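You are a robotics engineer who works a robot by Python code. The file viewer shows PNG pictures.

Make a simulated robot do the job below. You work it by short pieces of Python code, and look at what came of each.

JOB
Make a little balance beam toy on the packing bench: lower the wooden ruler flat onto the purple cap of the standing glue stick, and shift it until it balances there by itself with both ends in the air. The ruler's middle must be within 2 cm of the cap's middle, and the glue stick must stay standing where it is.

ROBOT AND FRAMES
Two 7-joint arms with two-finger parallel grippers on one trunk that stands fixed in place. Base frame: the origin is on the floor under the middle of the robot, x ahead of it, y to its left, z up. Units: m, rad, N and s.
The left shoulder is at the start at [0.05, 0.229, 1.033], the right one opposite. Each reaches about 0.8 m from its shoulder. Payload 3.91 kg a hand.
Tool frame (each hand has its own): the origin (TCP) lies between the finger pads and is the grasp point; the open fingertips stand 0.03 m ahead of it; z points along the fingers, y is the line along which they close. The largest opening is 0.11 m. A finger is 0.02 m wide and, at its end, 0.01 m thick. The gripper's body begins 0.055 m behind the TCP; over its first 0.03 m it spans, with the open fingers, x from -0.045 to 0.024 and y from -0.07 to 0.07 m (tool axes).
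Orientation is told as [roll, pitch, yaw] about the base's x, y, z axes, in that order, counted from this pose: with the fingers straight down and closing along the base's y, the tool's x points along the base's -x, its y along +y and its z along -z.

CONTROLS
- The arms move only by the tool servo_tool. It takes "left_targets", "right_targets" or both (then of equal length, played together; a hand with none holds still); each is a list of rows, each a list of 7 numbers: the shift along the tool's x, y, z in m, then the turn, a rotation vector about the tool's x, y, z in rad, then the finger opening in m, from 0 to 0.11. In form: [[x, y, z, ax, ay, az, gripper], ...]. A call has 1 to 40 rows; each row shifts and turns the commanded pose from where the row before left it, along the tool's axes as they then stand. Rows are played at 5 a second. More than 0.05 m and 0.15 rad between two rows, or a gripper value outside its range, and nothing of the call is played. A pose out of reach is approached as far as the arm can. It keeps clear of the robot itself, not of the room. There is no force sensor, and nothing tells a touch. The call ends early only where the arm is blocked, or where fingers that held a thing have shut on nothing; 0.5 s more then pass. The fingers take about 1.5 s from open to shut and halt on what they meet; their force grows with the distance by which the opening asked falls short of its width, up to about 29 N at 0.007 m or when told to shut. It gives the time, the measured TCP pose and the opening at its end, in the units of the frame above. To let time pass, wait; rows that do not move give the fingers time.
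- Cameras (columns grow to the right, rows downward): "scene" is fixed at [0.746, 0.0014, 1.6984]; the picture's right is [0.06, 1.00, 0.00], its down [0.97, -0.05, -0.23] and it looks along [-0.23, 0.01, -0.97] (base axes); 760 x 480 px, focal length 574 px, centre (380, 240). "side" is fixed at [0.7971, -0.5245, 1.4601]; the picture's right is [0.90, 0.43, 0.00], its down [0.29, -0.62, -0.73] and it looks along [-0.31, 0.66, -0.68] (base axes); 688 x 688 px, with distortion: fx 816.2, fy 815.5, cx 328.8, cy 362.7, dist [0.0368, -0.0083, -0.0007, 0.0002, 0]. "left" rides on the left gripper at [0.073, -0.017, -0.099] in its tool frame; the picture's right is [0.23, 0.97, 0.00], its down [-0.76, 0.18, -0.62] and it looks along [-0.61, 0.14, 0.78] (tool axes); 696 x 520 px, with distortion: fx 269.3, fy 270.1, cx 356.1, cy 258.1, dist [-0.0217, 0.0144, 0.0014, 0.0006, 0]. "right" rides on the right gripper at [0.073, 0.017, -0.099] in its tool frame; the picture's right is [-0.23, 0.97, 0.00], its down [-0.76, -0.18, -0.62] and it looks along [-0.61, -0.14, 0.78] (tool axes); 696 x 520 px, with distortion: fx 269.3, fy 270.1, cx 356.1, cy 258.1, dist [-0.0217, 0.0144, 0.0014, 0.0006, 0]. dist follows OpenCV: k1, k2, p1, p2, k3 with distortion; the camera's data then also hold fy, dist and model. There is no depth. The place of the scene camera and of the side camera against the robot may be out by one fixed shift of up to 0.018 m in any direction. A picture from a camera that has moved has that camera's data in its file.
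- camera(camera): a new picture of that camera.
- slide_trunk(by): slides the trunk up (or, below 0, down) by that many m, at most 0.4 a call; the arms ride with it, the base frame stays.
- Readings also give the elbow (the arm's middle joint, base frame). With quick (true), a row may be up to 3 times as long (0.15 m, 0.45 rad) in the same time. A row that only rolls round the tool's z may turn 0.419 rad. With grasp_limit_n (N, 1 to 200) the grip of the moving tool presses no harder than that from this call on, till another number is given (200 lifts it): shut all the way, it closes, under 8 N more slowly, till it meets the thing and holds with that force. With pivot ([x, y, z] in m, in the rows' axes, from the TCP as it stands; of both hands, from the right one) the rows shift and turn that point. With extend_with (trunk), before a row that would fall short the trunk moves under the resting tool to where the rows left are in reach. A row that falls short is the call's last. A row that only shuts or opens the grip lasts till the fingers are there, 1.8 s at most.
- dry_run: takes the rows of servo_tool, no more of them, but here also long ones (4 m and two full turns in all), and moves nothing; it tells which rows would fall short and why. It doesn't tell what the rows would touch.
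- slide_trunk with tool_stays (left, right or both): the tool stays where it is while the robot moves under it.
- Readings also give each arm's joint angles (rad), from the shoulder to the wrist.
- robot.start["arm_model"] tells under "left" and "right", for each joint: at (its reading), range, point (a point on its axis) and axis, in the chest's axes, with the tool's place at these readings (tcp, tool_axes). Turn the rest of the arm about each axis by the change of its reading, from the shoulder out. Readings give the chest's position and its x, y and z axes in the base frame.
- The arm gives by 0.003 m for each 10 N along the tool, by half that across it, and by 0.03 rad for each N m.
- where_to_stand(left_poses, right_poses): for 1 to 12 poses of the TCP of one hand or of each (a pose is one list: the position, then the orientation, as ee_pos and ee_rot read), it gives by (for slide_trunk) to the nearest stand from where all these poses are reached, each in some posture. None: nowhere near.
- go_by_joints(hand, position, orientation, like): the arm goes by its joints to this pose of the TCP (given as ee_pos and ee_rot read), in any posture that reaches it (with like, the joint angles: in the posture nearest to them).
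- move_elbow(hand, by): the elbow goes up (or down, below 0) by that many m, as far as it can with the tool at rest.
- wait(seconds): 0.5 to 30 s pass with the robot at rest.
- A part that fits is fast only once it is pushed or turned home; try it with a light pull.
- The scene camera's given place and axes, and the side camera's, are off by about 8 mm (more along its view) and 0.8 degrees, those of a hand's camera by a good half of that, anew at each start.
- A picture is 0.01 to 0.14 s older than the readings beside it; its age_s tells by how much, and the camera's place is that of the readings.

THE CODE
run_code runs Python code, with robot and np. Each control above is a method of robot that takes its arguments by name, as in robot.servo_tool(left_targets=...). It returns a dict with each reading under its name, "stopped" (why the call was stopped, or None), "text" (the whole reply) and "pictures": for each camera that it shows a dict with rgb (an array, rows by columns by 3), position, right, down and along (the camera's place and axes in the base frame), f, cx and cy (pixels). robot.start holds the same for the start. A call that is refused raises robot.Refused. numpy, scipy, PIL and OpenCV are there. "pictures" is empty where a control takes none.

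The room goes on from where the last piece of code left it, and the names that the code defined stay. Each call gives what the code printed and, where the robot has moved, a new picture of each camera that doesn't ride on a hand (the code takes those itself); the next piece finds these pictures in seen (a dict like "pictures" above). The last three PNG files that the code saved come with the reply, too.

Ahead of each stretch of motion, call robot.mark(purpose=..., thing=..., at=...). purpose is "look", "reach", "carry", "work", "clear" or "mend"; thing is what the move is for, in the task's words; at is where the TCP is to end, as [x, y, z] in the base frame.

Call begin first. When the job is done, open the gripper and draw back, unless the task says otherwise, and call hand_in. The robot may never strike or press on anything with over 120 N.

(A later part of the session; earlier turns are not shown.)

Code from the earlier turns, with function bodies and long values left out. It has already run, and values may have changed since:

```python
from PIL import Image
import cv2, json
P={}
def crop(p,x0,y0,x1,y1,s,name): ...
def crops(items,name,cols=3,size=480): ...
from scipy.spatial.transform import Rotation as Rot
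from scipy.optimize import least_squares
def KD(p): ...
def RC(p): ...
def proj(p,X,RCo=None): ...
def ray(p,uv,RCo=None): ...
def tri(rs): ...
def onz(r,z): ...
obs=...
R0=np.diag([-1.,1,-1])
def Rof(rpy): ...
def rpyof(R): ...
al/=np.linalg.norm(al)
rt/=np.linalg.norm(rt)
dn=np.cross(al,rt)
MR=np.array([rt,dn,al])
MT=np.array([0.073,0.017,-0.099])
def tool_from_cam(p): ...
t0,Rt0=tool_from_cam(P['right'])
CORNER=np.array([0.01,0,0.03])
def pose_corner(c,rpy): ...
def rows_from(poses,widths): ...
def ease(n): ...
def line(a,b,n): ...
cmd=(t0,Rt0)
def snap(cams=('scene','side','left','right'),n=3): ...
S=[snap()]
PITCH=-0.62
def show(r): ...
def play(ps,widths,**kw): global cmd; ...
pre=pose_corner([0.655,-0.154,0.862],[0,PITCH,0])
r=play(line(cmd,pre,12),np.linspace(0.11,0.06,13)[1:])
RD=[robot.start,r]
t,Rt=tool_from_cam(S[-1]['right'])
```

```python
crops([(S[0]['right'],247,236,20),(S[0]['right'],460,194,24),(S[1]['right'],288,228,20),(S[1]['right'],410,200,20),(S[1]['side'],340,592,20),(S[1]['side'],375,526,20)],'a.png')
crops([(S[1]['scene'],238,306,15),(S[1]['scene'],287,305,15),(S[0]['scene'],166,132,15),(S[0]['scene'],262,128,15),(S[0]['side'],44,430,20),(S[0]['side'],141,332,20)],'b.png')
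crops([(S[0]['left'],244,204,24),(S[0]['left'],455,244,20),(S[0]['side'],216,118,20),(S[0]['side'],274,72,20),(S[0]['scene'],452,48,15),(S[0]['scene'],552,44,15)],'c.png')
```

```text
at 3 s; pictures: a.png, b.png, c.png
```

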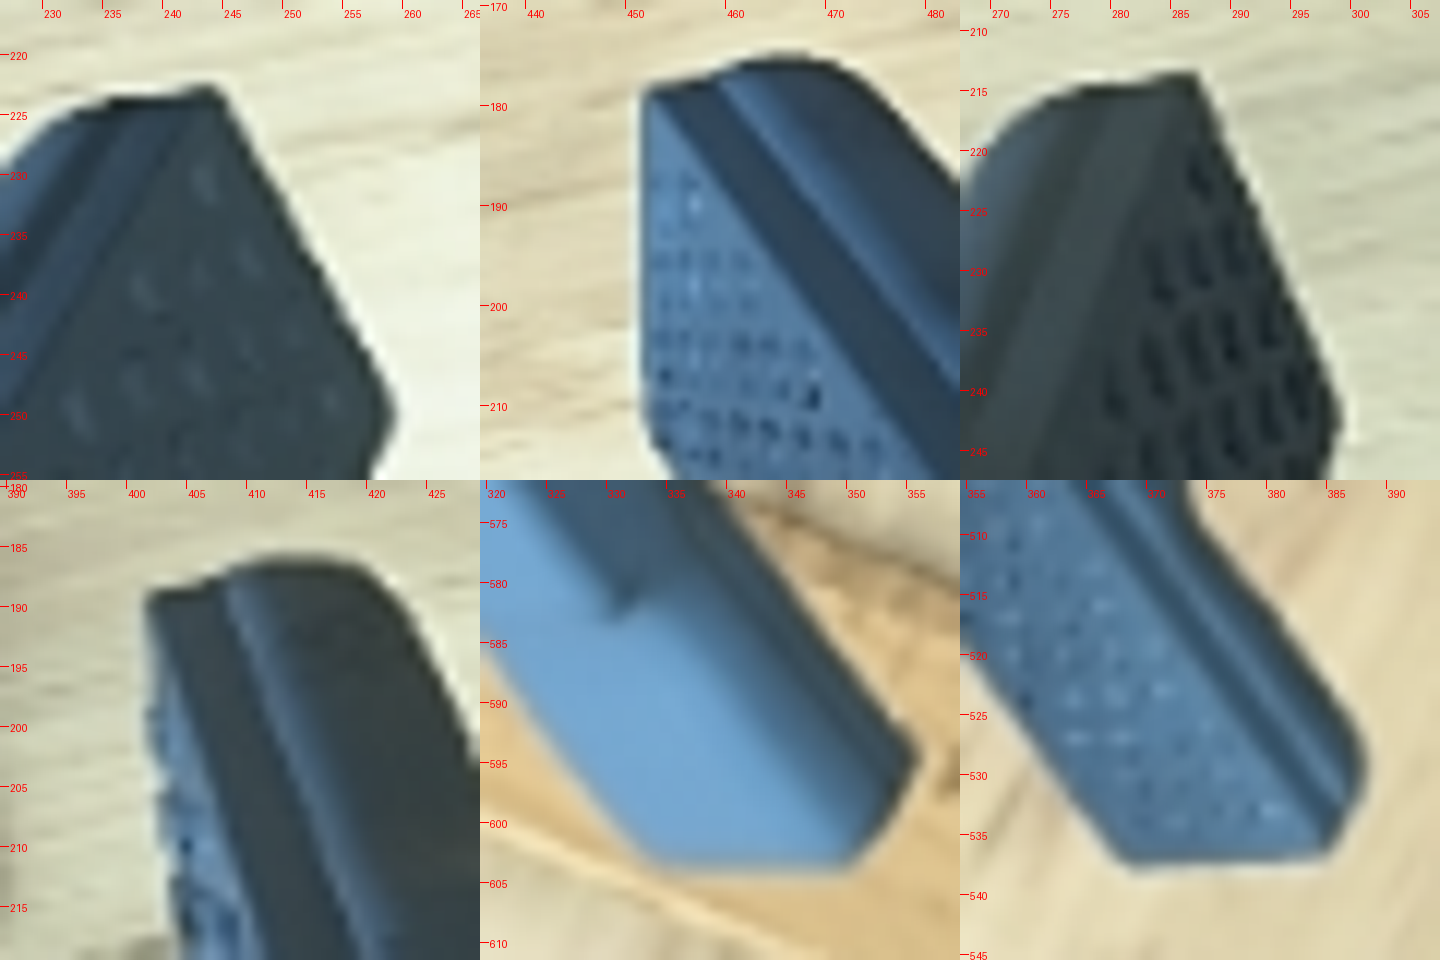

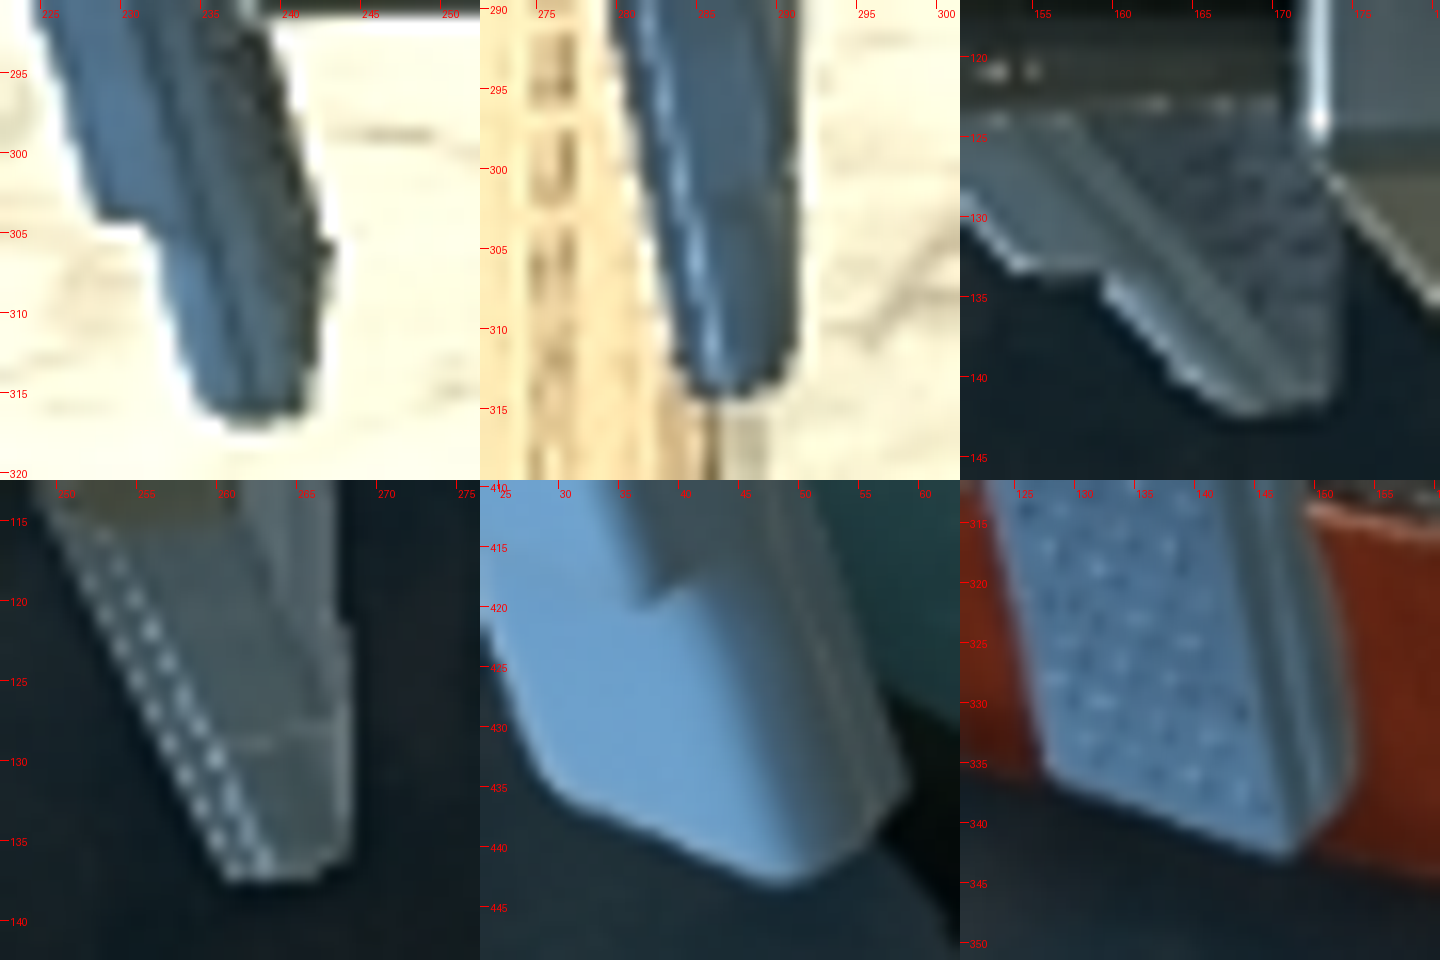

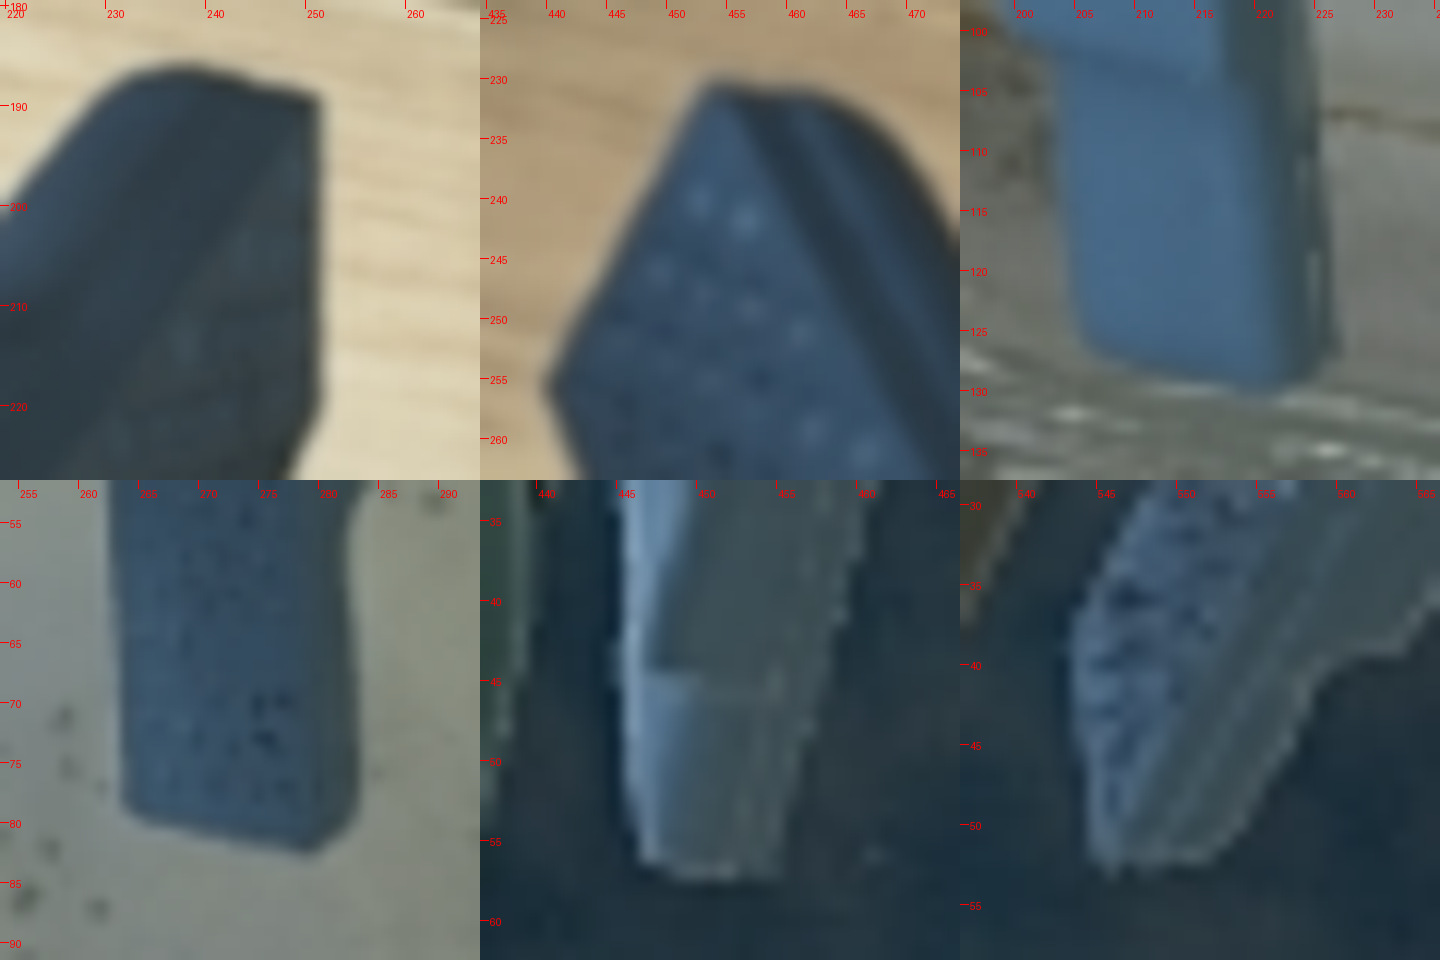

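```python
FO=[ # snap, hand, cam, sx, sy, uv, sigma
(0,'right','right',1,-1,(244.5,222.3),.4),(0,'right','right',-1,-1,(259.7,250),.5),(0,'right','right',1,1,(451.6,178.2),.4),(0,'right','right',-1,1,(451.8,211.8),.7),
(0,'right','side',1,1,(127.6,336.2),.5),(0,'right','side',-1,1,(148,343.2),.5),(0,'right','side',-1,-1,(59.3,435),.7),
(0,'right','scene',-1,-1,(173.5,141.8),.6),(0,'right','scene',-1,1,(260.5,137.5),.6),
(1,'right','right',1,-1,(287,213.3),.4),(1,'right','right',-1,-1,(299.5,242),.6),(1,'right','right',1,1,(401.5,188.8),.4),
(1,'right','side',1,1,(368,537.9),.4),(1,'right','side',-1,1,(385.3,537.2),.4),(1,'right','side',-1,-1,(356.3,594),.5),
(1,'right','scene',-1,-1,(241.5,316.5),.6),(1,'right','scene',1,-1,(243.3,306),.8),(1,'right','scene',-1,1,(283.8,314),.6),
(0,'left','left',1,-1,(251.7,188.8),.5),(0,'left','left',-1,-1,(251.7,220.8),.7),(0,'left','left',1,1,(453.2,229.5),.5),(0,'left','left',-1,1,(439.3,255.7),.5),
(0,'left','side',1,1,(263.6,79.5),.6),(0,'left','side',-1,1,(279.8,82.7),.6),(0,'left','side',-1,-1,(227,127),.8),
(0,'left','scene',-1,-1,(455,57.3),.7),(0,'left','scene',-1,1,(544.7,52.7),.7),(0,'left','scene',1,1,(543.2,38),1.)]
WID={('right',0):0.110,('left',0):0.110,('right',1):0.0601}
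MRl=np.array([[-MR[0,0],MR[0,1],0],[MR[1,0],-MR[1,1],MR[1,2]],[MR[2,0],-MR[2,1],MR[2,2]]]); MTl=MT*[1,-1,1]
MM={'right':(MR,MT),'left':(MRl,MTl)}
def nomtool(h,i):
    R,C=RC(S[i][h]); Rt=R.T@MM[h][0]; t=C-Rt@MM[h][1]
    t2=np.array(RD[i][h+'_ee_pos']); return (t+t2)/2,Rt
par={'scene':np.zeros(6),'side':np.zeros(6),'mleft':np.zeros(6),'mright':np.zeros(6),'shift':np.zeros(3),'zt':np.array([0.80]),'pad':np.array([0.0095,0.0,0.0297])}
def addpose(h,i): par[(h,i)]=np.zeros(6); NT[(h,i)]=nomtool(h,i)
NT={}
for k in WID: addpose(*k)
def E(v): return Rot.from_rotvec(v).as_matrix()
def tool(h,i,q=None):
    q=q or par
    if h=='left': i=0
    t,R=NT[(h,i)]; d=q[(h,i)]; return t+d[:3],E(d[3:])@R
RCF={c:RC(S[0][c]) for c in ['scene','side']}
def cam(c,i,q=None):
    q=q or par
    if c in RCF:
        R,C=RCF[c]; d=q[c]; return E(d[3:])@R,C+d[:3]+q['shift']
    t,Rt=tool(c,i,q); d=q['m'+c]
    return E(d[3:])@MM[c][0]@Rt.T,t+Rt@(MM[c][1]+d[:3])
def rays(p,uv,RCo):
    R,C=RCo; K,D=KD(p)
    n=cv2.undistortPointsIter(np.array(uv,float).reshape(-1,1,2),K,D,None,None,(3,50,1e-10))[:,0]
    return C,np.c_[n,np.ones(len(n))]@R
def toplane(p,uv,RCo,z):
    C,d=rays(p,uv,RCo); return C+d*((z-C[2])/d[:,2])[:,None]
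PM=[] # plane matches ((c,i),(c,i),uv1,uv2,W)
XP={} # extra free points: name -> list of (c,i,uv,sigma)
XP['cap']=[('scene',0,(425.8,305.1),.4),('side',0,(464.7,369.3),.4),('left',0,(260.7,301),.5)]
for k in 'AB': XP[k]=[(c,0,uv,.8) for c,uv in obs[k].items()]
for k in XP: par['X'+k]=tri([ray(S[i][c],uv) for c,i,uv,s in XP[k]])[0]
EXTRA=[]
def resid(q,parts=False):
    o={}
    o['prior']=np.concatenate([q['scene']/([.008]*3+[.012]*3),q['side']/([.008]*3+[.012]*3),q['mleft']/([.004]*3+[.008]*3),q['mright']/([.004]*3+[.008]*3),q['shift']/.008,(q['pad']-[0.0095,0,0.0297])/[.0005,.0003,.0003]]+[q[k]/([.0012]*3+[.002]*3) for k in NT])
    f=[]
    CC={}
    def cm(c,i):
        if (c,i) not in CC: CC[(c,i)]=cam(c,i,q)
        return CC[(c,i)]
    for i,h,c,sx,sy,uv,s in FO:
        t,R=tool(h,i,q); X=t+R@[sx*q['pad'][0],sy*(WID[(h,i)]/2+q['pad'][1]),q['pad'][2]]
        f.append((proj(S[i][c],X,cm(c,i))[0]-uv)/s)
    o['fing']=np.concatenate(f)
    o['xp']=np.concatenate([(proj(S[i][c],q['X'+k],cm(c,i))[0]-uv)/s for k in XP for c,i,uv,s in XP[k]])
    for n,(a,b,u1,u2,W) in enumerate(PM):
        d=toplane(S[a[1]][a[0]],u1,cm(*a),q['zt'][0])-toplane(S[b[1]][b[0]],u2,cm(*b),q['zt'][0])
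        o[(a,b,n)]=np.einsum('nij,nj->ni',W,d[:,:2]).ravel()
    for n,fn in enumerate(EXTRA): o['ex%d'%n]=np.atleast_1d(fn(q))
    return o if parts else np.concatenate(list(o.values()))
def solve(verbose=True):
    global COV,IDX
    keys=list(par); sz=np.cumsum([0]+[len(par[k]) for k in keys])
    un=lambda x:{k:x[sz[j]:sz[j+1]] for j,k in enumerate(keys)}
    s=least_squares(lambda x:resid(un(x)),np.concatenate([par[k] for k in keys]),loss='soft_l1',f_scale=1.5,x_scale=.002)
    par.update(un(s.x)); COV=np.linalg.pinv(s.jac.T@s.jac); sd=un(np.sqrt(np.diag(COV))); IDX=(keys,sz,un,s.x)
    if verbose:
        for k in keys: print(k,par[k],'+-',sd[k])
    print({k:(len(v),round(float(np.sqrt(np.mean(v**2))),2)) for k,v in resid(par,True).items()})
def sdof(fn):
    keys,sz,un,x=IDX; f0=np.atleast_1d(fn(un(x))); J=np.array([(np.atleast_1d(fn(un(x+1e-6*e)))-f0)/1e-6 for e in np.eye(len(x))]).T
    return f0,np.sqrt(np.diag(J@COV@J.T))
def man(a,b,u1,u2,s): PM.append((a,b,np.array(u1,float),np.array(u2,float),np.array([np.eye(2)/s]*len(u1))))
man(('scene',0),('side',0),[(387,245),(458,269),(510,265),(445,368),(630,282),(636,330),(688,355)],[(343,429),(420,378),(443,334),(543,440),(516,259),(572,274),(617,253)],.002)
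man(('scene',0),('left',0),[(458,269),(510,265),(445,368),(630,282),(636,330)],[(310,245),(355.5,252),(286.5,297.5),(440,282.5),(425.5,306.5)],.003)
man(('scene',0),('right',0),[(387,245),(458,269),(510,265)],[(530,177.5),(609.5,192),(684,176)],.002)
man(('scene',0),('right',1),[(248,405),(445,368),(364,325),(394,338)],[(330.5,218.5),(679,128),(570,90),(618.5,103.5)],.002)
solve()
def ortho(c,i,box,res,z=None):
    z=par['zt'][0] if z is None else z
    xs=np.arange(box[0],box[1],res); ys=np.arange(box[2],box[3],res)
    X,Y=np.meshgrid(xs,ys,indexing='ij'); Q=np.c_[X.ravel(),Y.ravel(),np.full(X.size,z)]
    R,C=cam(c,i); uv=proj(S[i][c],Q,(R,C)); uv[((Q-C)@R[2])<0.01]=-10
    uv=uv.reshape(*X.shape,2).astype(np.float32)
    return cv2.remap(S[i][c]['rgb'],uv[...,0],uv[...,1],cv2.INTER_CUBIC),uv
box=(0.48,0.90,-0.40,0.25)
o=[ortho(c,i,box,.001)[0] for c,i in [('scene',0),('side',0),('right',0),('right',1)]]
Image.fromarray(np.vstack([np.hstack(o[:2]),np.hstack(o[2:])])).save('a.png')
```

```text
scene [ 0.0017 -0.0014  0.0094  0.0142 -0.0095 -0.0002] +- [0.0054 0.0053 0.0056 0.0052 0.0045 0.0023]
side [ 0.001   0.0046 -0.0049 -0.0007 -0.0019 -0.0014] +- [0.0051 0.0051 0.0056 0.0027 0.0033 0.0028]
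mleft [ 0.0046 -0.0001 -0.0001  0.0019 -0.0014 -0.0039] +- [0.0006 0.0006 0.0007 0.0039 0.0035 0.0023]
mright [-0.0023  0.003   0.0013  0.0011 -0.0098 -0.0007] +- [0.0007 0.0005 0.0007 0.0047 0.0031 0.0018]
shift [0.0027 0.003  0.0029] +- [0.0051 0.0051 0.0056]
zt [0.7985] +- [0.0014]
pad [0.0097 0.0005 0.0297] +- [0.0001 0.0002 0.0003]
('right', 0) [ 0.0002 -0.0005  0.0002  0.0002  0.0001  0.0001] +- [0.0009 0.0009 0.0009 0.0018 0.0019 0.0018]
('left', 0) [ 0.0008  0.0003 -0.0006 -0.0002 -0.0002  0.0008] +- [0.0011 0.001  0.001  0.0019 0.002  0.0019]
('right', 1) [-0.0011  0.0002  0.0003 -0.0003 -0.     -0.0002] +- [0.0011 0.0009 0.001  0.0018 0.0019 0.0019]
Xcap [0.6695 0.0804 0.8937] +- [0.0011 0.0011 0.0012]
XA [ 0.5137 -0.1652  0.8018] +- [0.0012 0.0011 0.0017]
XB [ 0.5136 -0.1325  0.802 ] +- [0.0012 0.0011 0.0016]
{'prior': (48, 0.54), 'fing': (56, 0.36), 'xp': (22, 0.49), (('scene', 0), ('side', 0), 0): (14, 0.39), (('scene', 0), ('left', 0), 1): (10, 0.3), (('scene', 0), ('right', 0), 2): (6, 0.23), (('scene', 0), ('right', 1), 3): (8, 0.48)}
at 3 s; pictures: a.png
```

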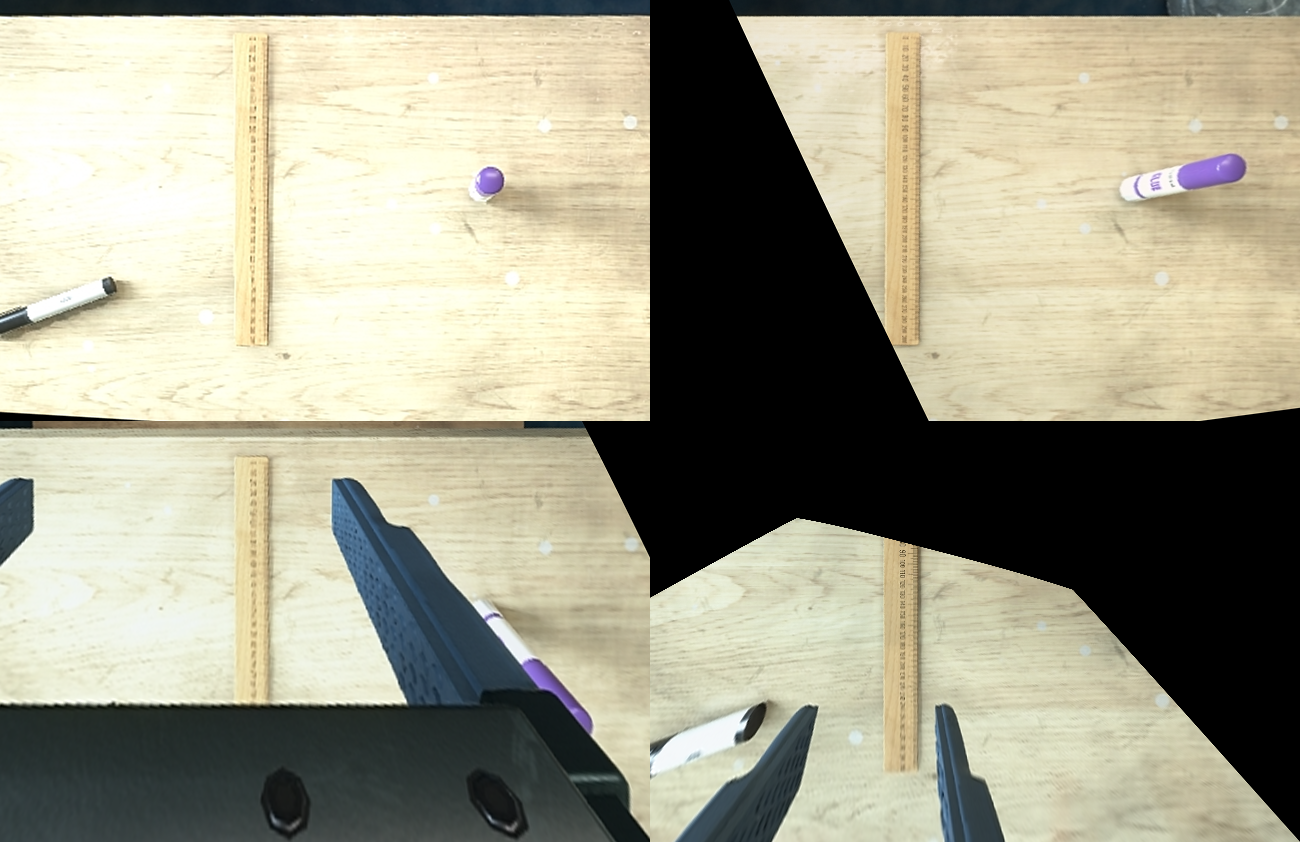

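```python
def prep(c,i,box,res,z=None,s1=1.0):
    im,uv=ortho(c,i,box,res,z); H,W=S[i][c]['rgb'].shape[:2]
    ok=(uv[...,0]>2)&(uv[...,0]<W-3)&(uv[...,1]>2)&(uv[...,1]<H-3)&(im[...,0]>85)&(im[...,0].astype(int)-im[...,2]>-12)
    g=im.astype(np.float32)@np.array([.2,.3,.5],np.float32)
    g=cv2.GaussianBlur(g,(0,0),s1*.001/res)-cv2.GaussianBlur(g,(0,0),s1*.004/res)
    return g,ok
def dense(a,b,box,res=.0005,half=.014,step=.022,srch=.004,z=None,excl=True,thr=.7,s1=1.0):
    g1,k1=prep(*a,box,res,z,s1); g2,k2=prep(*b,box,res,z,s1); z=par['zt'][0] if z is None else z
    h=int(half/res); s=int(srch/res); st=int(step/res); out=[]
    for r in range(h+s,g1.shape[0]-h-s-1,st):
        for c in range(h+s,g1.shape[1]-h-s-1,st):
            x,y=box[0]+r*res,box[2]+c*res
            if excl and (abs(y+0.149)<0.02+half and x<0.83+half): continue
            sl=np.s_[r-h-s:r+h+s+1,c-h-s:c+h+s+1]
            if excl and (k1[sl].mean()<1 or k2[sl].mean()<1): continue
            m=cv2.matchTemplate(g2[sl],g1[r-h:r+h+1,c-h:c+h+1],cv2.TM_CCOEFF_NORMED)
            i,j=np.unravel_index(m.argmax(),m.shape)
            if m[i,j]<thr or min(i,j)<1 or max(i,j)>2*s-1: continue
            gr=np.array([m[i+1,j]-m[i-1,j],m[i,j+1]-m[i,j-1]])/2
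            hx=(m[i+1,j+1]+m[i-1,j-1]-m[i+1,j-1]-m[i-1,j+1])/4
            Hh=-np.array([[m[i+1,j]+m[i-1,j]-2*m[i,j],hx],[hx,m[i,j+1]+m[i,j-1]-2*m[i,j]]])
            w,V=np.linalg.eigh(Hh)
            if w[0]<=1e-4: continue
            d=(np.array([i-s,j-s])+np.linalg.solve(Hh,gr))*res
            sig=np.sqrt((1-m[i,j])/w)*res*0.35+0.0001
            out.append(([x,y,z],[x+d[0],y+d[1],z],(V/sig).T,m[i,j]))
    if not out: return None
    X1=np.array([o[0] for o in out]);X2=np.array([o[1] for o in out])
    return (a,b,proj(S[a[1]][a[0]],X1,cam(*a)),proj(S[b[1]][b[0]],X2,cam(*b)),np.array([o[2] for o in out]))
big=(0.50,0.92,-0.45,0.55)
new=[dense(a,b,big,s1=s1) for a,b,s1 in [(('scene',0),('side',0),1),(('side',0),('right',1),1),(('scene',0),('right',1),1),(('side',0),('right',0),1.2),(('scene',0),('right',0),1.2),(('side',0),('left',0),1.5)]]
PM[:]=[m for m in new if m is not None]
solve()
def clear(i): return lambda q:[(tool('right',i,q)[0]+tool('right',i,q)[1]@[q['pad'][0],sy*0.017,q['pad'][2]])[2]-q['zt'][0] for sy in(-1,1)]
print('clear',sdof(clear(1)), 'cap h',sdof(lambda q:q['Xcap'][2]-q['zt'][0]))
# ruler surface heights
for a,b in [(('side',0),('right',1)),(('scene',0),('right',1)),(('side',0),('scene',0))]:
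    m=dense(a,b,(0.60,0.80,-0.157,-0.134),res=.00025,half=.007,step=.012,srch=.004,z=par['zt'][0]+.003,excl=False,thr=.5,s1=.7)
    if m: print(a,b,np.array([tri([ray(S[a[1]][a[0]],u,cam(*a)),ray(S[b[1]][b[0]],v,cam(*b))])[0][2]-par['zt'][0] for u,v in zip(m[2],m[3])])*1000)
bx=(0.505,0.835,-0.18,-0.12)
o=[ortho(c,i,bx,.00025,par['zt'][0]+.003)[0] for c,i in [('scene',0),('side',0),('right',0),('right',1)]]
Image.fromarray(np.rot90(np.hstack(o))).save('a.png')
```

```text
scene [ 0.0004 -0.003   0.0079  0.018  -0.0108 -0.0014] +- [0.0047 0.0051 0.0053 0.0007 0.0006 0.0017]
side [ 0.0003  0.0068 -0.0037  0.0035 -0.0037  0.0019] +- [0.0047 0.0052 0.0052 0.0002 0.0013 0.0012]
mleft [ 0.0051 -0.0001  0.0002  0.0058 -0.001  -0.004 ] +- [0.0004 0.0004 0.0006 0.002  0.0021 0.0018]
mright [-0.0018  0.0035  0.0013  0.0041 -0.0081 -0.0006] +- [0.0003 0.0003 0.0005 0.0014 0.0017 0.0013]
shift [0.0006 0.0032 0.0032] +- [0.0047 0.0051 0.0053]
zt [0.7999] +- [0.0011]
pad [0.0097 0.0005 0.0297] +- [0.0001 0.0002 0.0003]
('right', 0) [ 0.0002 -0.      0.0002 -0.0002  0.0002 -0.0011] +- [0.0008 0.0008 0.0009 0.0014 0.0014 0.0014]
('left', 0) [ 0.0008 -0.0004 -0.0017 -0.0004 -0.0005  0.0007] +- [0.0009 0.001  0.0009 0.0018 0.002  0.0018]
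('right', 1) [-0.001   0.0004  0.0012 -0.0013 -0.0005  0.0007] +- [0.0009 0.0008 0.0009 0.0013 0.0014 0.0014]
Xcap [0.6694 0.0797 0.8947] +- [0.001  0.001  0.0011]
XA [ 0.5143 -0.1651  0.8019] +- [0.001  0.001  0.0015]
XB [ 0.5142 -0.1325  0.8022] +- [0.001  0.0009 0.0014]
{'prior': (48, 0.63), 'fing': (56, 0.48), 'xp': (22, 0.52), (('scene', 0), ('side', 0), 0): (922, 0.28), (('side', 0), ('right', 1), 1): (182, 0.26), (('scene', 0), ('right', 1), 2): (326, 0.32), (('side', 0), ('right', 0), 3): (236, 0.34), (('scene', 0), ('right', 0), 4): (450, 0.42), (('side', 0), ('left', 0), 5): (452, 0.49)}
clear (array([0.0609, 0.0607]), array([0.0002, 0.0002])) cap h (array([0.0948]), array([0.0007]))
('side', 0) ('right', 1) [3.1947 3.1584 3.1955 3.1775 3.1617 3.1785 3.1753 3.1505 3.1653 3.2099
 3.2057 3.1729 3.1181 3.1498 3.2028]
('scene', 0) ('right', 1) [2.8277 2.8699 3.396  3.4447 3.6837 3.6839 2.9672 3.02   3.0906 3.162
 3.136  3.1127 3.0278 3.1074 2.8923]
('side', 0) ('scene', 0) [3.0821 2.426  2.3641 3.1472 3.263  3.7286 3.1491 2.6926 2.7436 2.9748
 3.3131 3.8439 3.3402 2.6483 2.5364]
at 3 s; pictures: a.png
```

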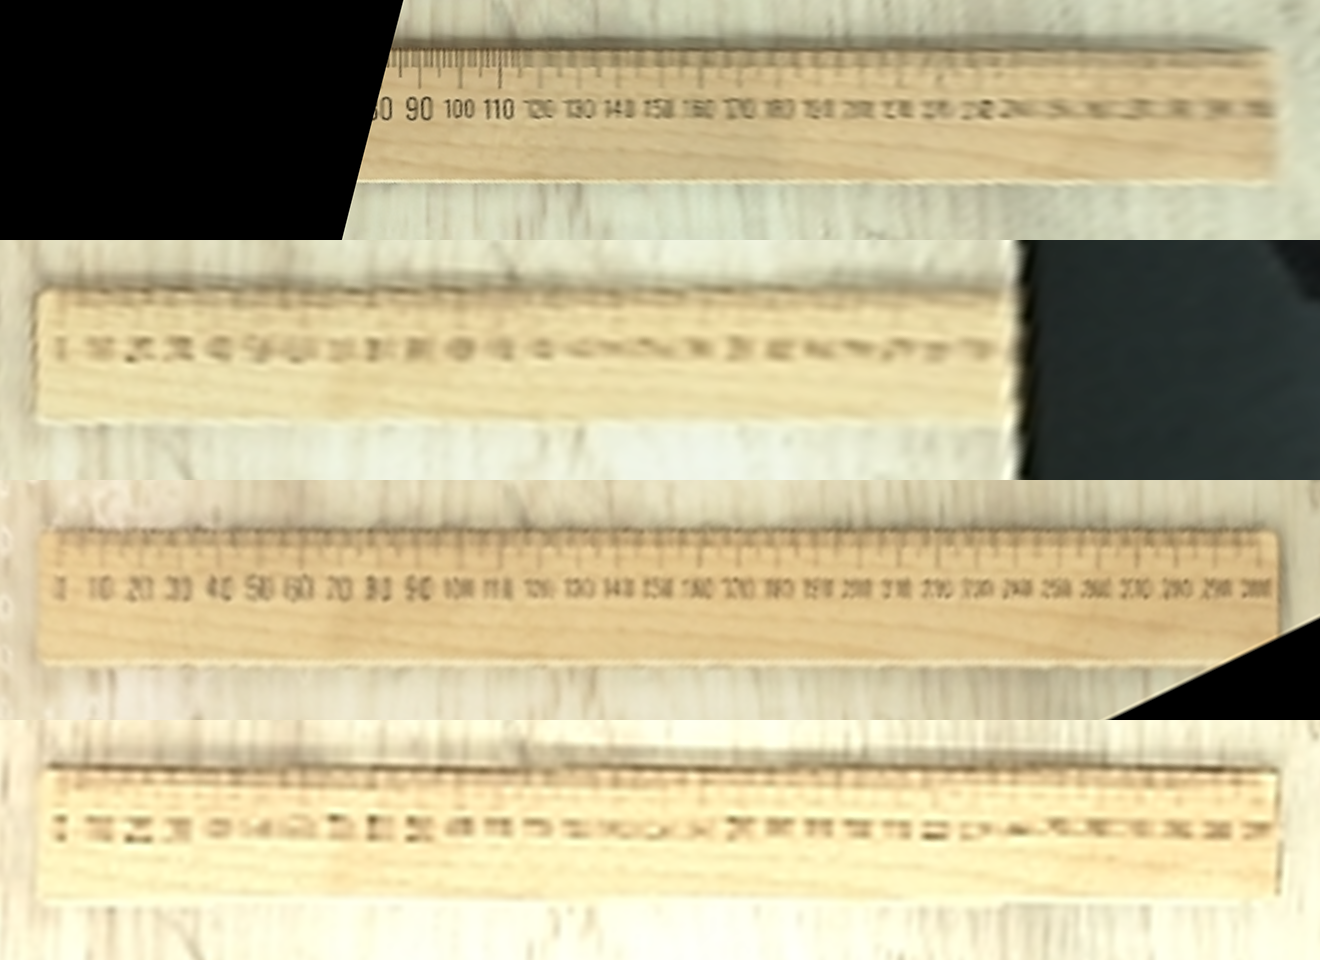

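```python
CORNER=np.array([par['pad'][0],0,par['pad'][2]])
def newsnap(r,w=None):
    S.append(snap()); RD.append(r); i=len(S)-1; WID[('right',i)]=w or r['right_width']; addpose('right',i)
    t,Rt=tool_from_cam(S[-1]['right']); print(i,'cam',t,rpyof(Rt))
    Image.fromarray(S[-1]['right']['rgb']).resize((1392,1040),Image.BICUBIC).save('a.png'); return i
cmd=tool('right',1); print(cmd[0],rpyof(cmd[1]))
g1=pose_corner([0.6693,-0.149,par['zt'][0]+0.008],[0,PITCH,0])
robot.mark(purpose='reach',thing='wooden ruler',at=[float(v) for v in g1[0]])
r=play(line(cmd,g1,6),[0.056,0.052,0.048,0.048,0.048,0.048])
newsnap(r)
crops([(S[2]['right'],300,226,20),(S[2]['right'],398,202,20),(S[2]['side'],355,605,40),(S[2]['scene'],274,318,30)],'b.png',cols=2,size=600)
```

```text
[ 0.644  -0.1549  0.8905] [-0.0056 -0.6181  0.0038]
{'stopped': None, 't': 4.4, 'right_ee_pos': [0.6608, -0.1492, 0.8394], 'right_ee_rot': [0.002, -0.617, -0.001], 'right_width': 0.0477, 'right_joint angles': [1.539, 0.483, -1.646, 1.306, -2.075, 1.08, -2.168], 'chest position': [-0.0011, 0.0004, 1.0328]}
cmd [ 0.6599 -0.149   0.8377] [-0.   -0.62 -0.  ]
2 cam [ 0.6614 -0.1479  0.8388] [ 0.0013 -0.6179  0.0008]
at 4 s; pictures: scene, side, a.png, b.png
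```

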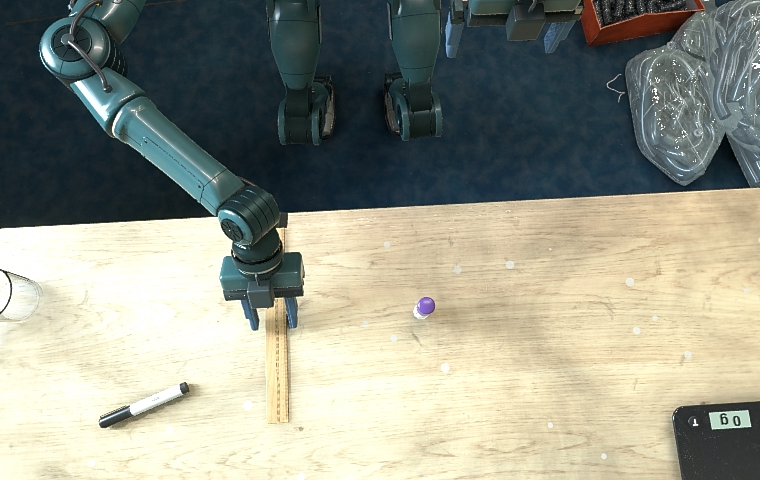

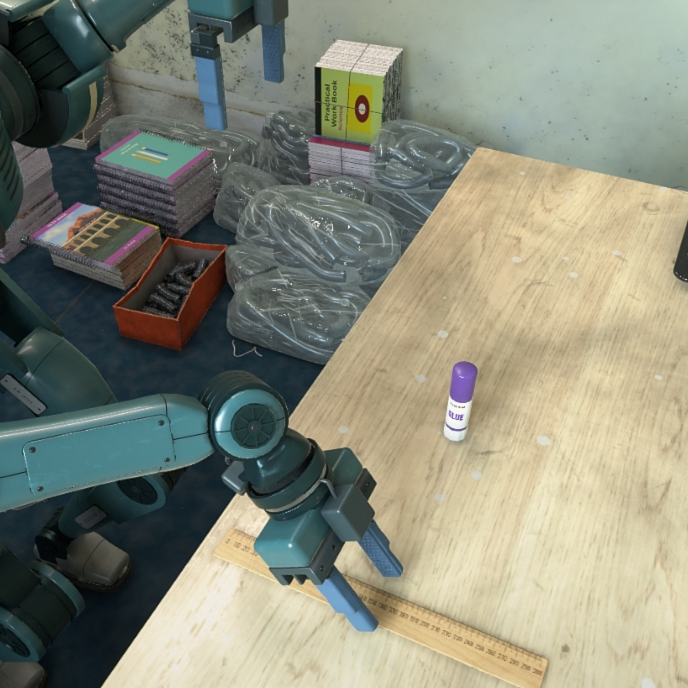

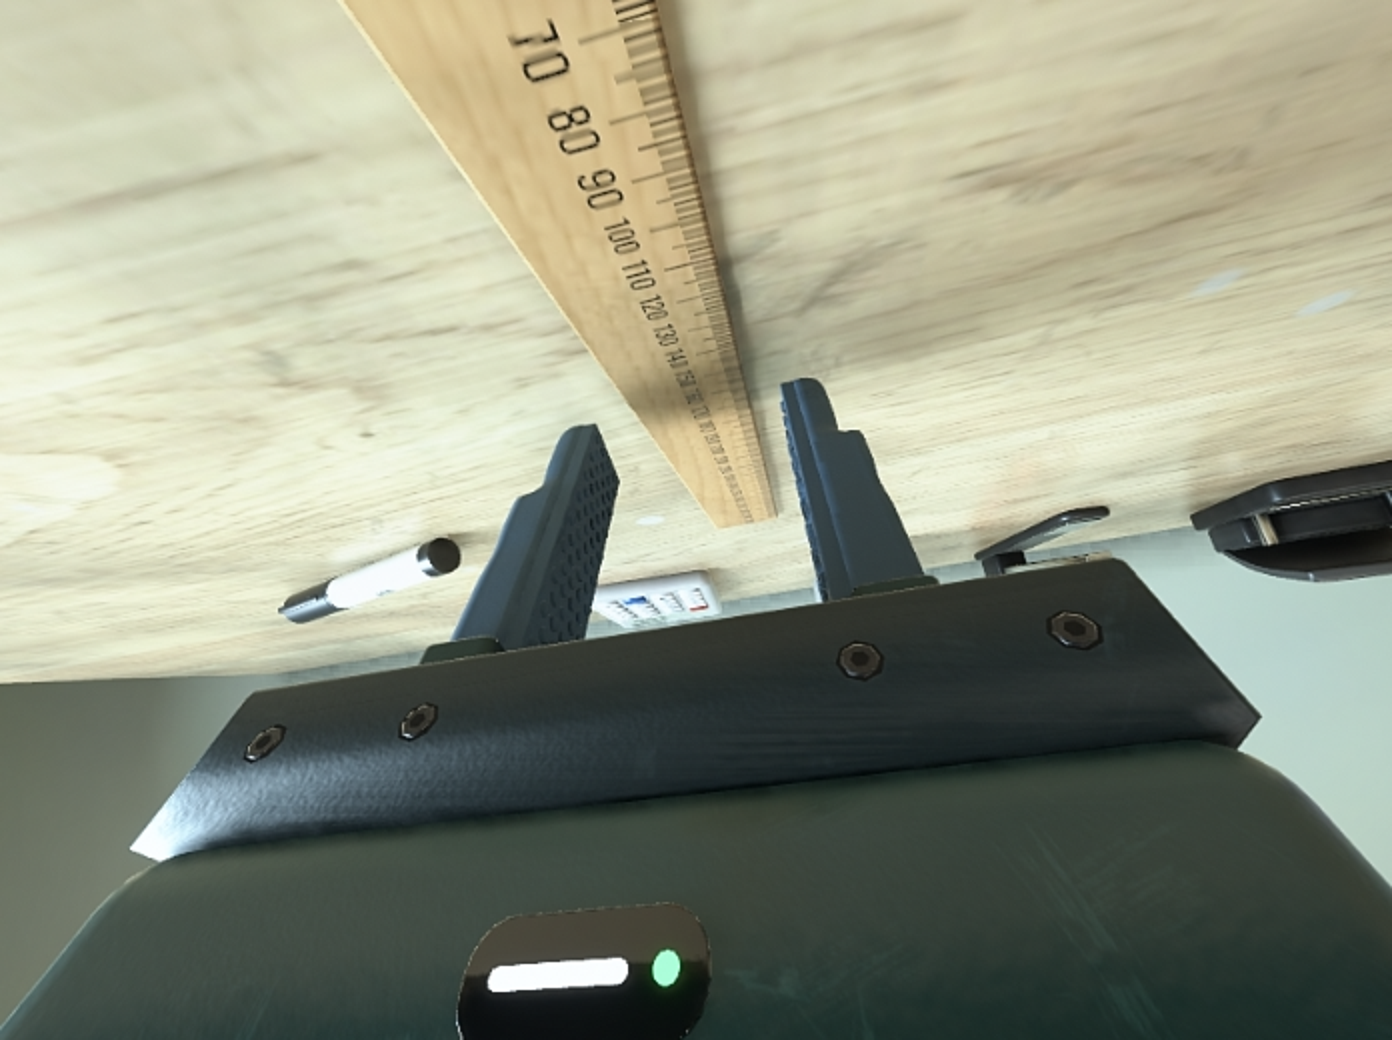

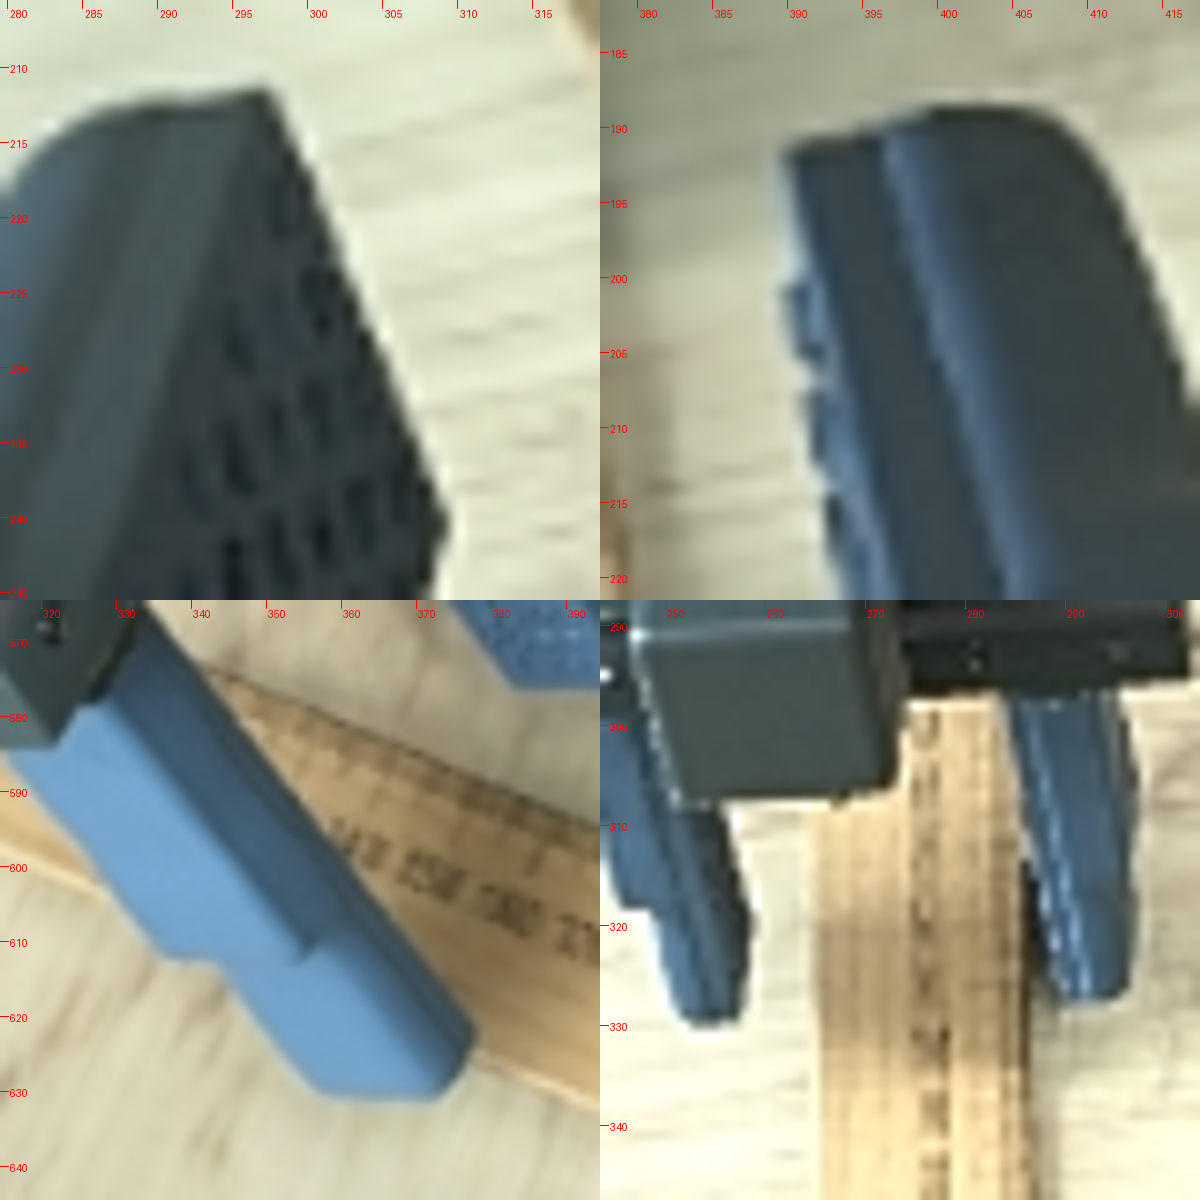

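```python
WID[('right',2)]=0.0479
FO+=[(2,'right','right',1,-1,(297.5,211.2),.4),(2,'right','right',-1,-1,(309.4,240.2),.5),(2,'right','right',1,1,(389.5,191.2),.4),
(2,'right','side',1,1,(383,576.4),.5),(2,'right','side',-1,-1,(378.2,621.8),.6),(2,'right','scene',-1,-1,(257.6,329.7),.6)]
nb=(0.56,0.80,-0.36,0.05)
n0=len(PM)
for it in range(2):
    del PM[n0:]
    PM+=[m for m in [dense(('right',1),('right',2),nb,srch=.006,half=.012,step=.016,s1=.8),dense(('side',0),('right',2),nb,srch=.006)] if m]
    solve(it==1)
print('clear',sdof(clear(2)), 'cap h',sdof(lambda q:q['Xcap'][2]-q['zt'][0]))
t,R=tool('right',2); print(t+R@CORNER,rpyof(R))
bx=(0.56,0.72,-0.18,-0.12)
o=[ortho(c,i,bx,.000125,par['zt'][0]+.003)[0] for c,i in [('right',1),('right',2)]]
Image.fromarray(np.rot90(np.hstack(o))).save('a.png')
crops([(S[2]['right'],320,40,40),(S[2]['right'],372,250,24)],'b.png',cols=2,size=600)
```

```text
{'prior': (54, 0.61), 'fing': (68, 0.46), 'xp': (22, 0.52), (('scene', 0), ('side', 0), 0): (922, 0.28), (('side', 0), ('right', 1), 1): (182, 0.26), (('scene', 0), ('right', 1), 2): (326, 0.32), (('side', 0), ('right', 0), 3): (236, 0.34), (('scene', 0), ('right', 0), 4): (450, 0.42), (('side', 0), ('left', 0), 5): (452, 0.49), (('right', 1), ('right', 2), 6): (208, 0.24), (('side', 0), ('right', 2), 7): (64, 0.3)}
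scene [ 0.0005 -0.0027  0.0085  0.018  -0.0107 -0.0013] +- [0.0047 0.005  0.0054 0.0007 0.0005 0.0016]
side [ 0.0006  0.0062 -0.0036  0.0035 -0.0036  0.0019] +- [0.0047 0.0051 0.0053 0.0002 0.0012 0.0011]
mleft [ 0.0052 -0.0001 -0.0001  0.0058 -0.001  -0.0039] +- [0.0004 0.0004 0.0005 0.002  0.0021 0.0018]
mright [-0.0017  0.0035  0.0011  0.0041 -0.0081 -0.0009] +- [0.0002 0.0003 0.0004 0.0012 0.0016 0.0011]
shift [0.001  0.003  0.0037] +- [0.0047 0.005  0.0054]
zt [0.7995] +- [0.0008]
pad [0.0097 0.0007 0.0297] +- [0.0001 0.0001 0.0003]
('right', 0) [ 0.0002 -0.0003  0.0001 -0.0005  0.0002 -0.0007] +- [0.0007 0.0007 0.0007 0.0013 0.0012 0.0012]
('left', 0) [ 0.0006 -0.0001 -0.0017 -0.0003 -0.0005  0.0007] +- [0.0009 0.0009 0.0008 0.0018 0.002  0.0018]
('right', 1) [-0.0006  0.0002  0.0009 -0.0016 -0.0005  0.0009] +- [0.0007 0.0007 0.0007 0.0011 0.0012 0.0012]
Xcap [0.6698 0.0799 0.8944] +- [0.0008 0.0009 0.001 ]
XA [ 0.5145 -0.1653  0.8015] +- [0.0009 0.0009 0.0013]
XB [ 0.5144 -0.1326  0.8017] +- [0.0009 0.0008 0.0013]
('right', 2) [-0.0002  0.0001  0.0003  0.0003 -0.     -0.0004] +- [0.0007 0.0007 0.0007 0.0011 0.0012 0.0012]
{'prior': (54, 0.61), 'fing': (68, 0.46), 'xp': (22, 0.52), (('scene', 0), ('side', 0), 0): (922, 0.28), (('side', 0), ('right', 1), 1): (182, 0.26), (('scene', 0), ('right', 1), 2): (326, 0.32), (('side', 0), ('right', 0), 3): (236, 0.34), (('scene', 0), ('right', 0), 4): (450, 0.42), (('side', 0), ('left', 0), 5): (452, 0.49), (('right', 1), ('right', 2), 6): (212, 0.38), (('side', 0), ('right', 2), 7): (68, 0.27)}
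clear (array([0.01  , 0.0101]), array([0.0001, 0.0001])) cap h (array([0.0949]), array([0.0006]))
[ 0.6702 -0.1484  0.8096] [ 0.0017 -0.6179  0.0001]
at 4 s; pictures: a.png, b.png
```

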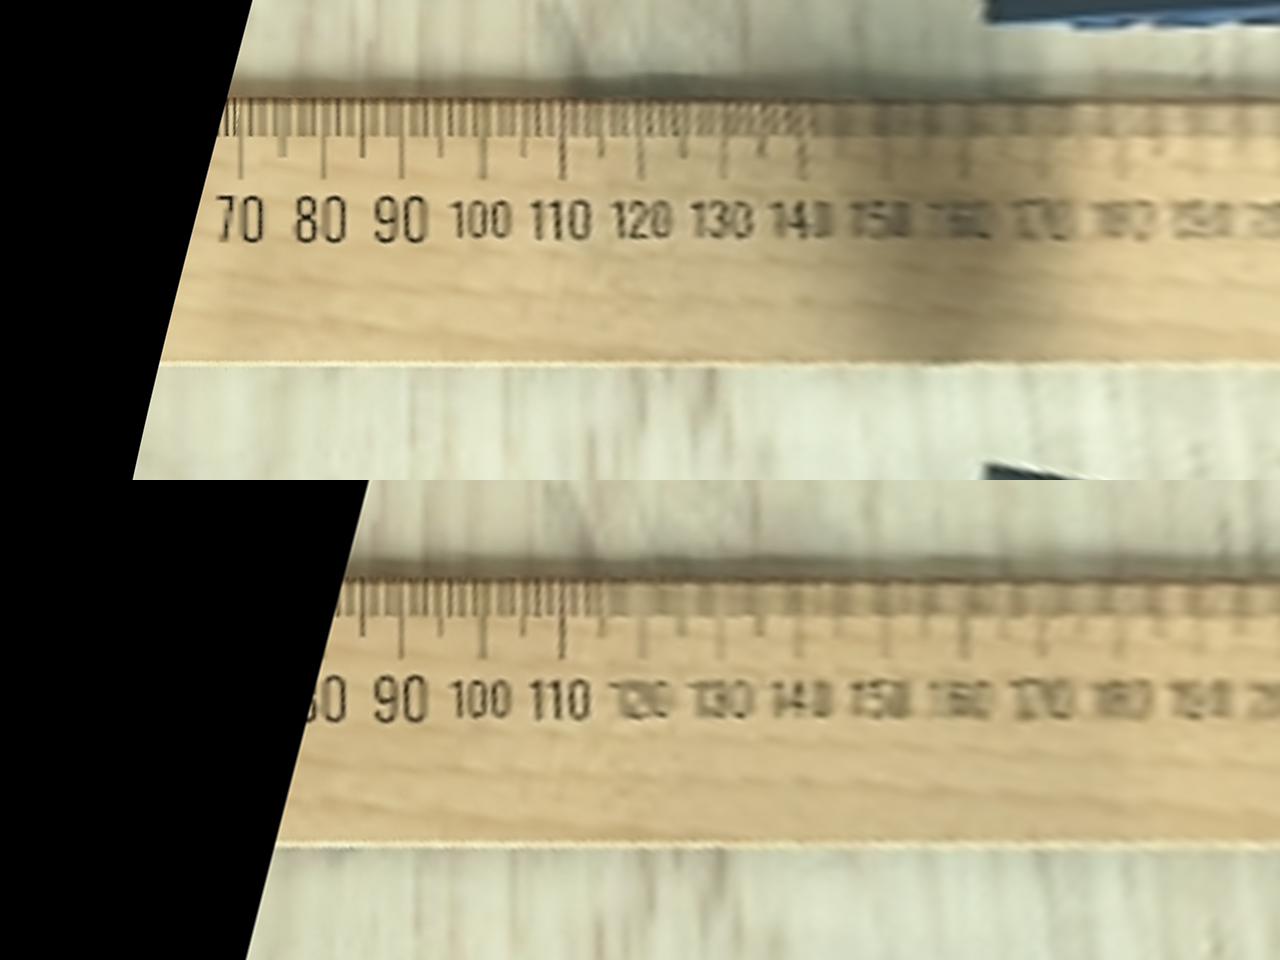

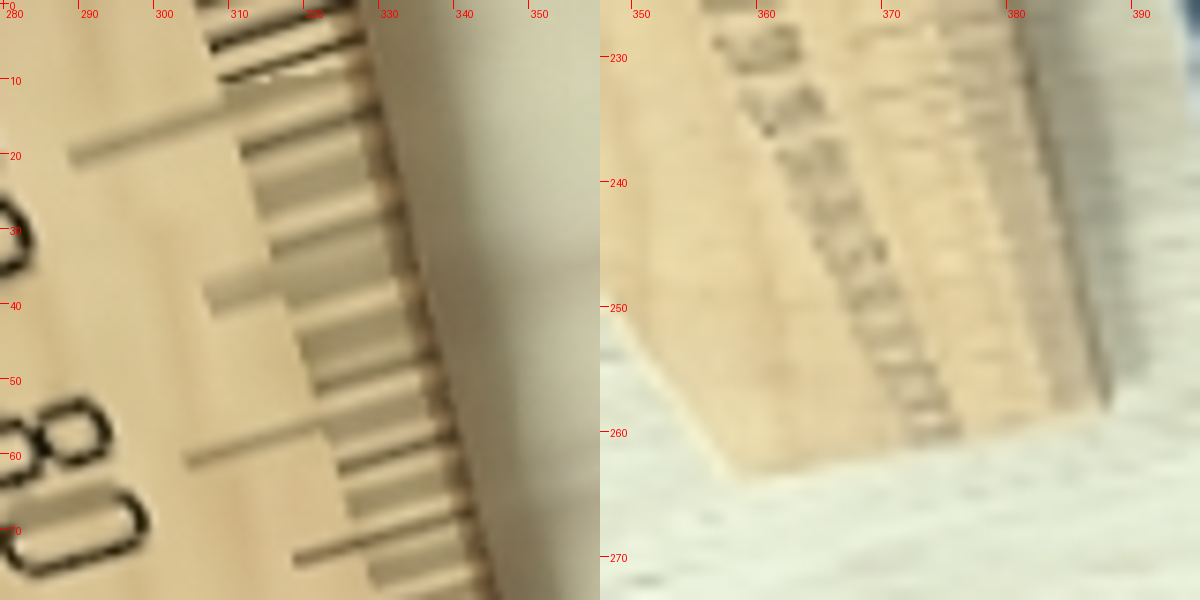

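```python
cmd=tool('right',2)
g2=pose_corner([0.6696,-0.149,par['zt'][0]+0.0003],[0,PITCH,0])
robot.mark(purpose='reach',thing='wooden ruler',at=[float(v) for v in g2[0]])
r=play(line(cmd,g2,4),[0.046,0.044,0.042,0.042])
i=newsnap(r)
n0=len(PM)
for it in range(2):
    del PM[n0:]
    PM+=[m for m in [dense(('right',1),('right',i),nb,srch=.006,half=.012,step=.016,s1=.8),dense(('right',2),('right',i),nb,srch=.006,half=.012,step=.016,s1=.8)] if m]
    solve(False)
print('clear',sdof(clear(i)))
t,R=tool('right',i); print(t+R@CORNER,rpyof(R),par['zt'],par['XA'],par['XB'])
```

```text
{'stopped': None, 't': 5.5, 'right_ee_pos': [0.6609, -0.151, 0.8295], 'right_ee_rot': [0.001, -0.629, 0.003], 'right_width': 0.0413, 'right_joint angles': [1.524, 0.487, -1.655, 1.312, -2.101, 1.061, -2.15], 'chest position': [-0.0012, 0.0004, 1.0329]}
cmd [ 0.6602 -0.149   0.8296] [-0.   -0.62  0.  ]
3 cam [ 0.6618 -0.1486  0.8298] [ 0.0021 -0.6276  0.001 ]
{'prior': (60, 0.59), 'fing': (68, 0.47), 'xp': (22, 0.52), (('scene', 0), ('side', 0), 0): (922, 0.28), (('side', 0), ('right', 1), 1): (182, 0.26), (('scene', 0), ('right', 1), 2): (326, 0.32), (('side', 0), ('right', 0), 3): (236, 0.34), (('scene', 0), ('right', 0), 4): (450, 0.42), (('side', 0), ('left', 0), 5): (452, 0.49), (('right', 1), ('right', 2), 6): (212, 0.38), (('side', 0), ('right', 2), 7): (68, 0.27), (('right', 1), ('right', 3), 8): (198, 0.4), (('right', 2), ('right', 3), 9): (208, 0.32)}
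{'prior': (60, 0.59), 'fing': (68, 0.47), 'xp': (22, 0.52), (('scene', 0), ('side', 0), 0): (922, 0.28), (('side', 0), ('right', 1), 1): (182, 0.26), (('scene', 0), ('right', 1), 2): (326, 0.32), (('side', 0), ('right', 0), 3): (236, 0.34), (('scene', 0), ('right', 0), 4): (450, 0.42), (('side', 0), ('left', 0), 5): (452, 0.49), (('right', 1), ('right', 2), 6): (212, 0.38), (('side', 0), ('right', 2), 7): (68, 0.27), (('right', 1), ('right', 3), 8): (198, 0.27), (('right', 2), ('right', 3), 9): (208, 0.32)}
clear (array([0.0005, 0.0006]), array([0.0001, 0.0001]))
[ 0.6702 -0.1494  0.8   ] [ 0.0006 -0.6273  0.0017] [0.7994] [ 0.5146 -0.1655  0.8014] [ 0.5145 -0.1327  0.8017]
at 6 s; pictures: scene, side, a.png
```

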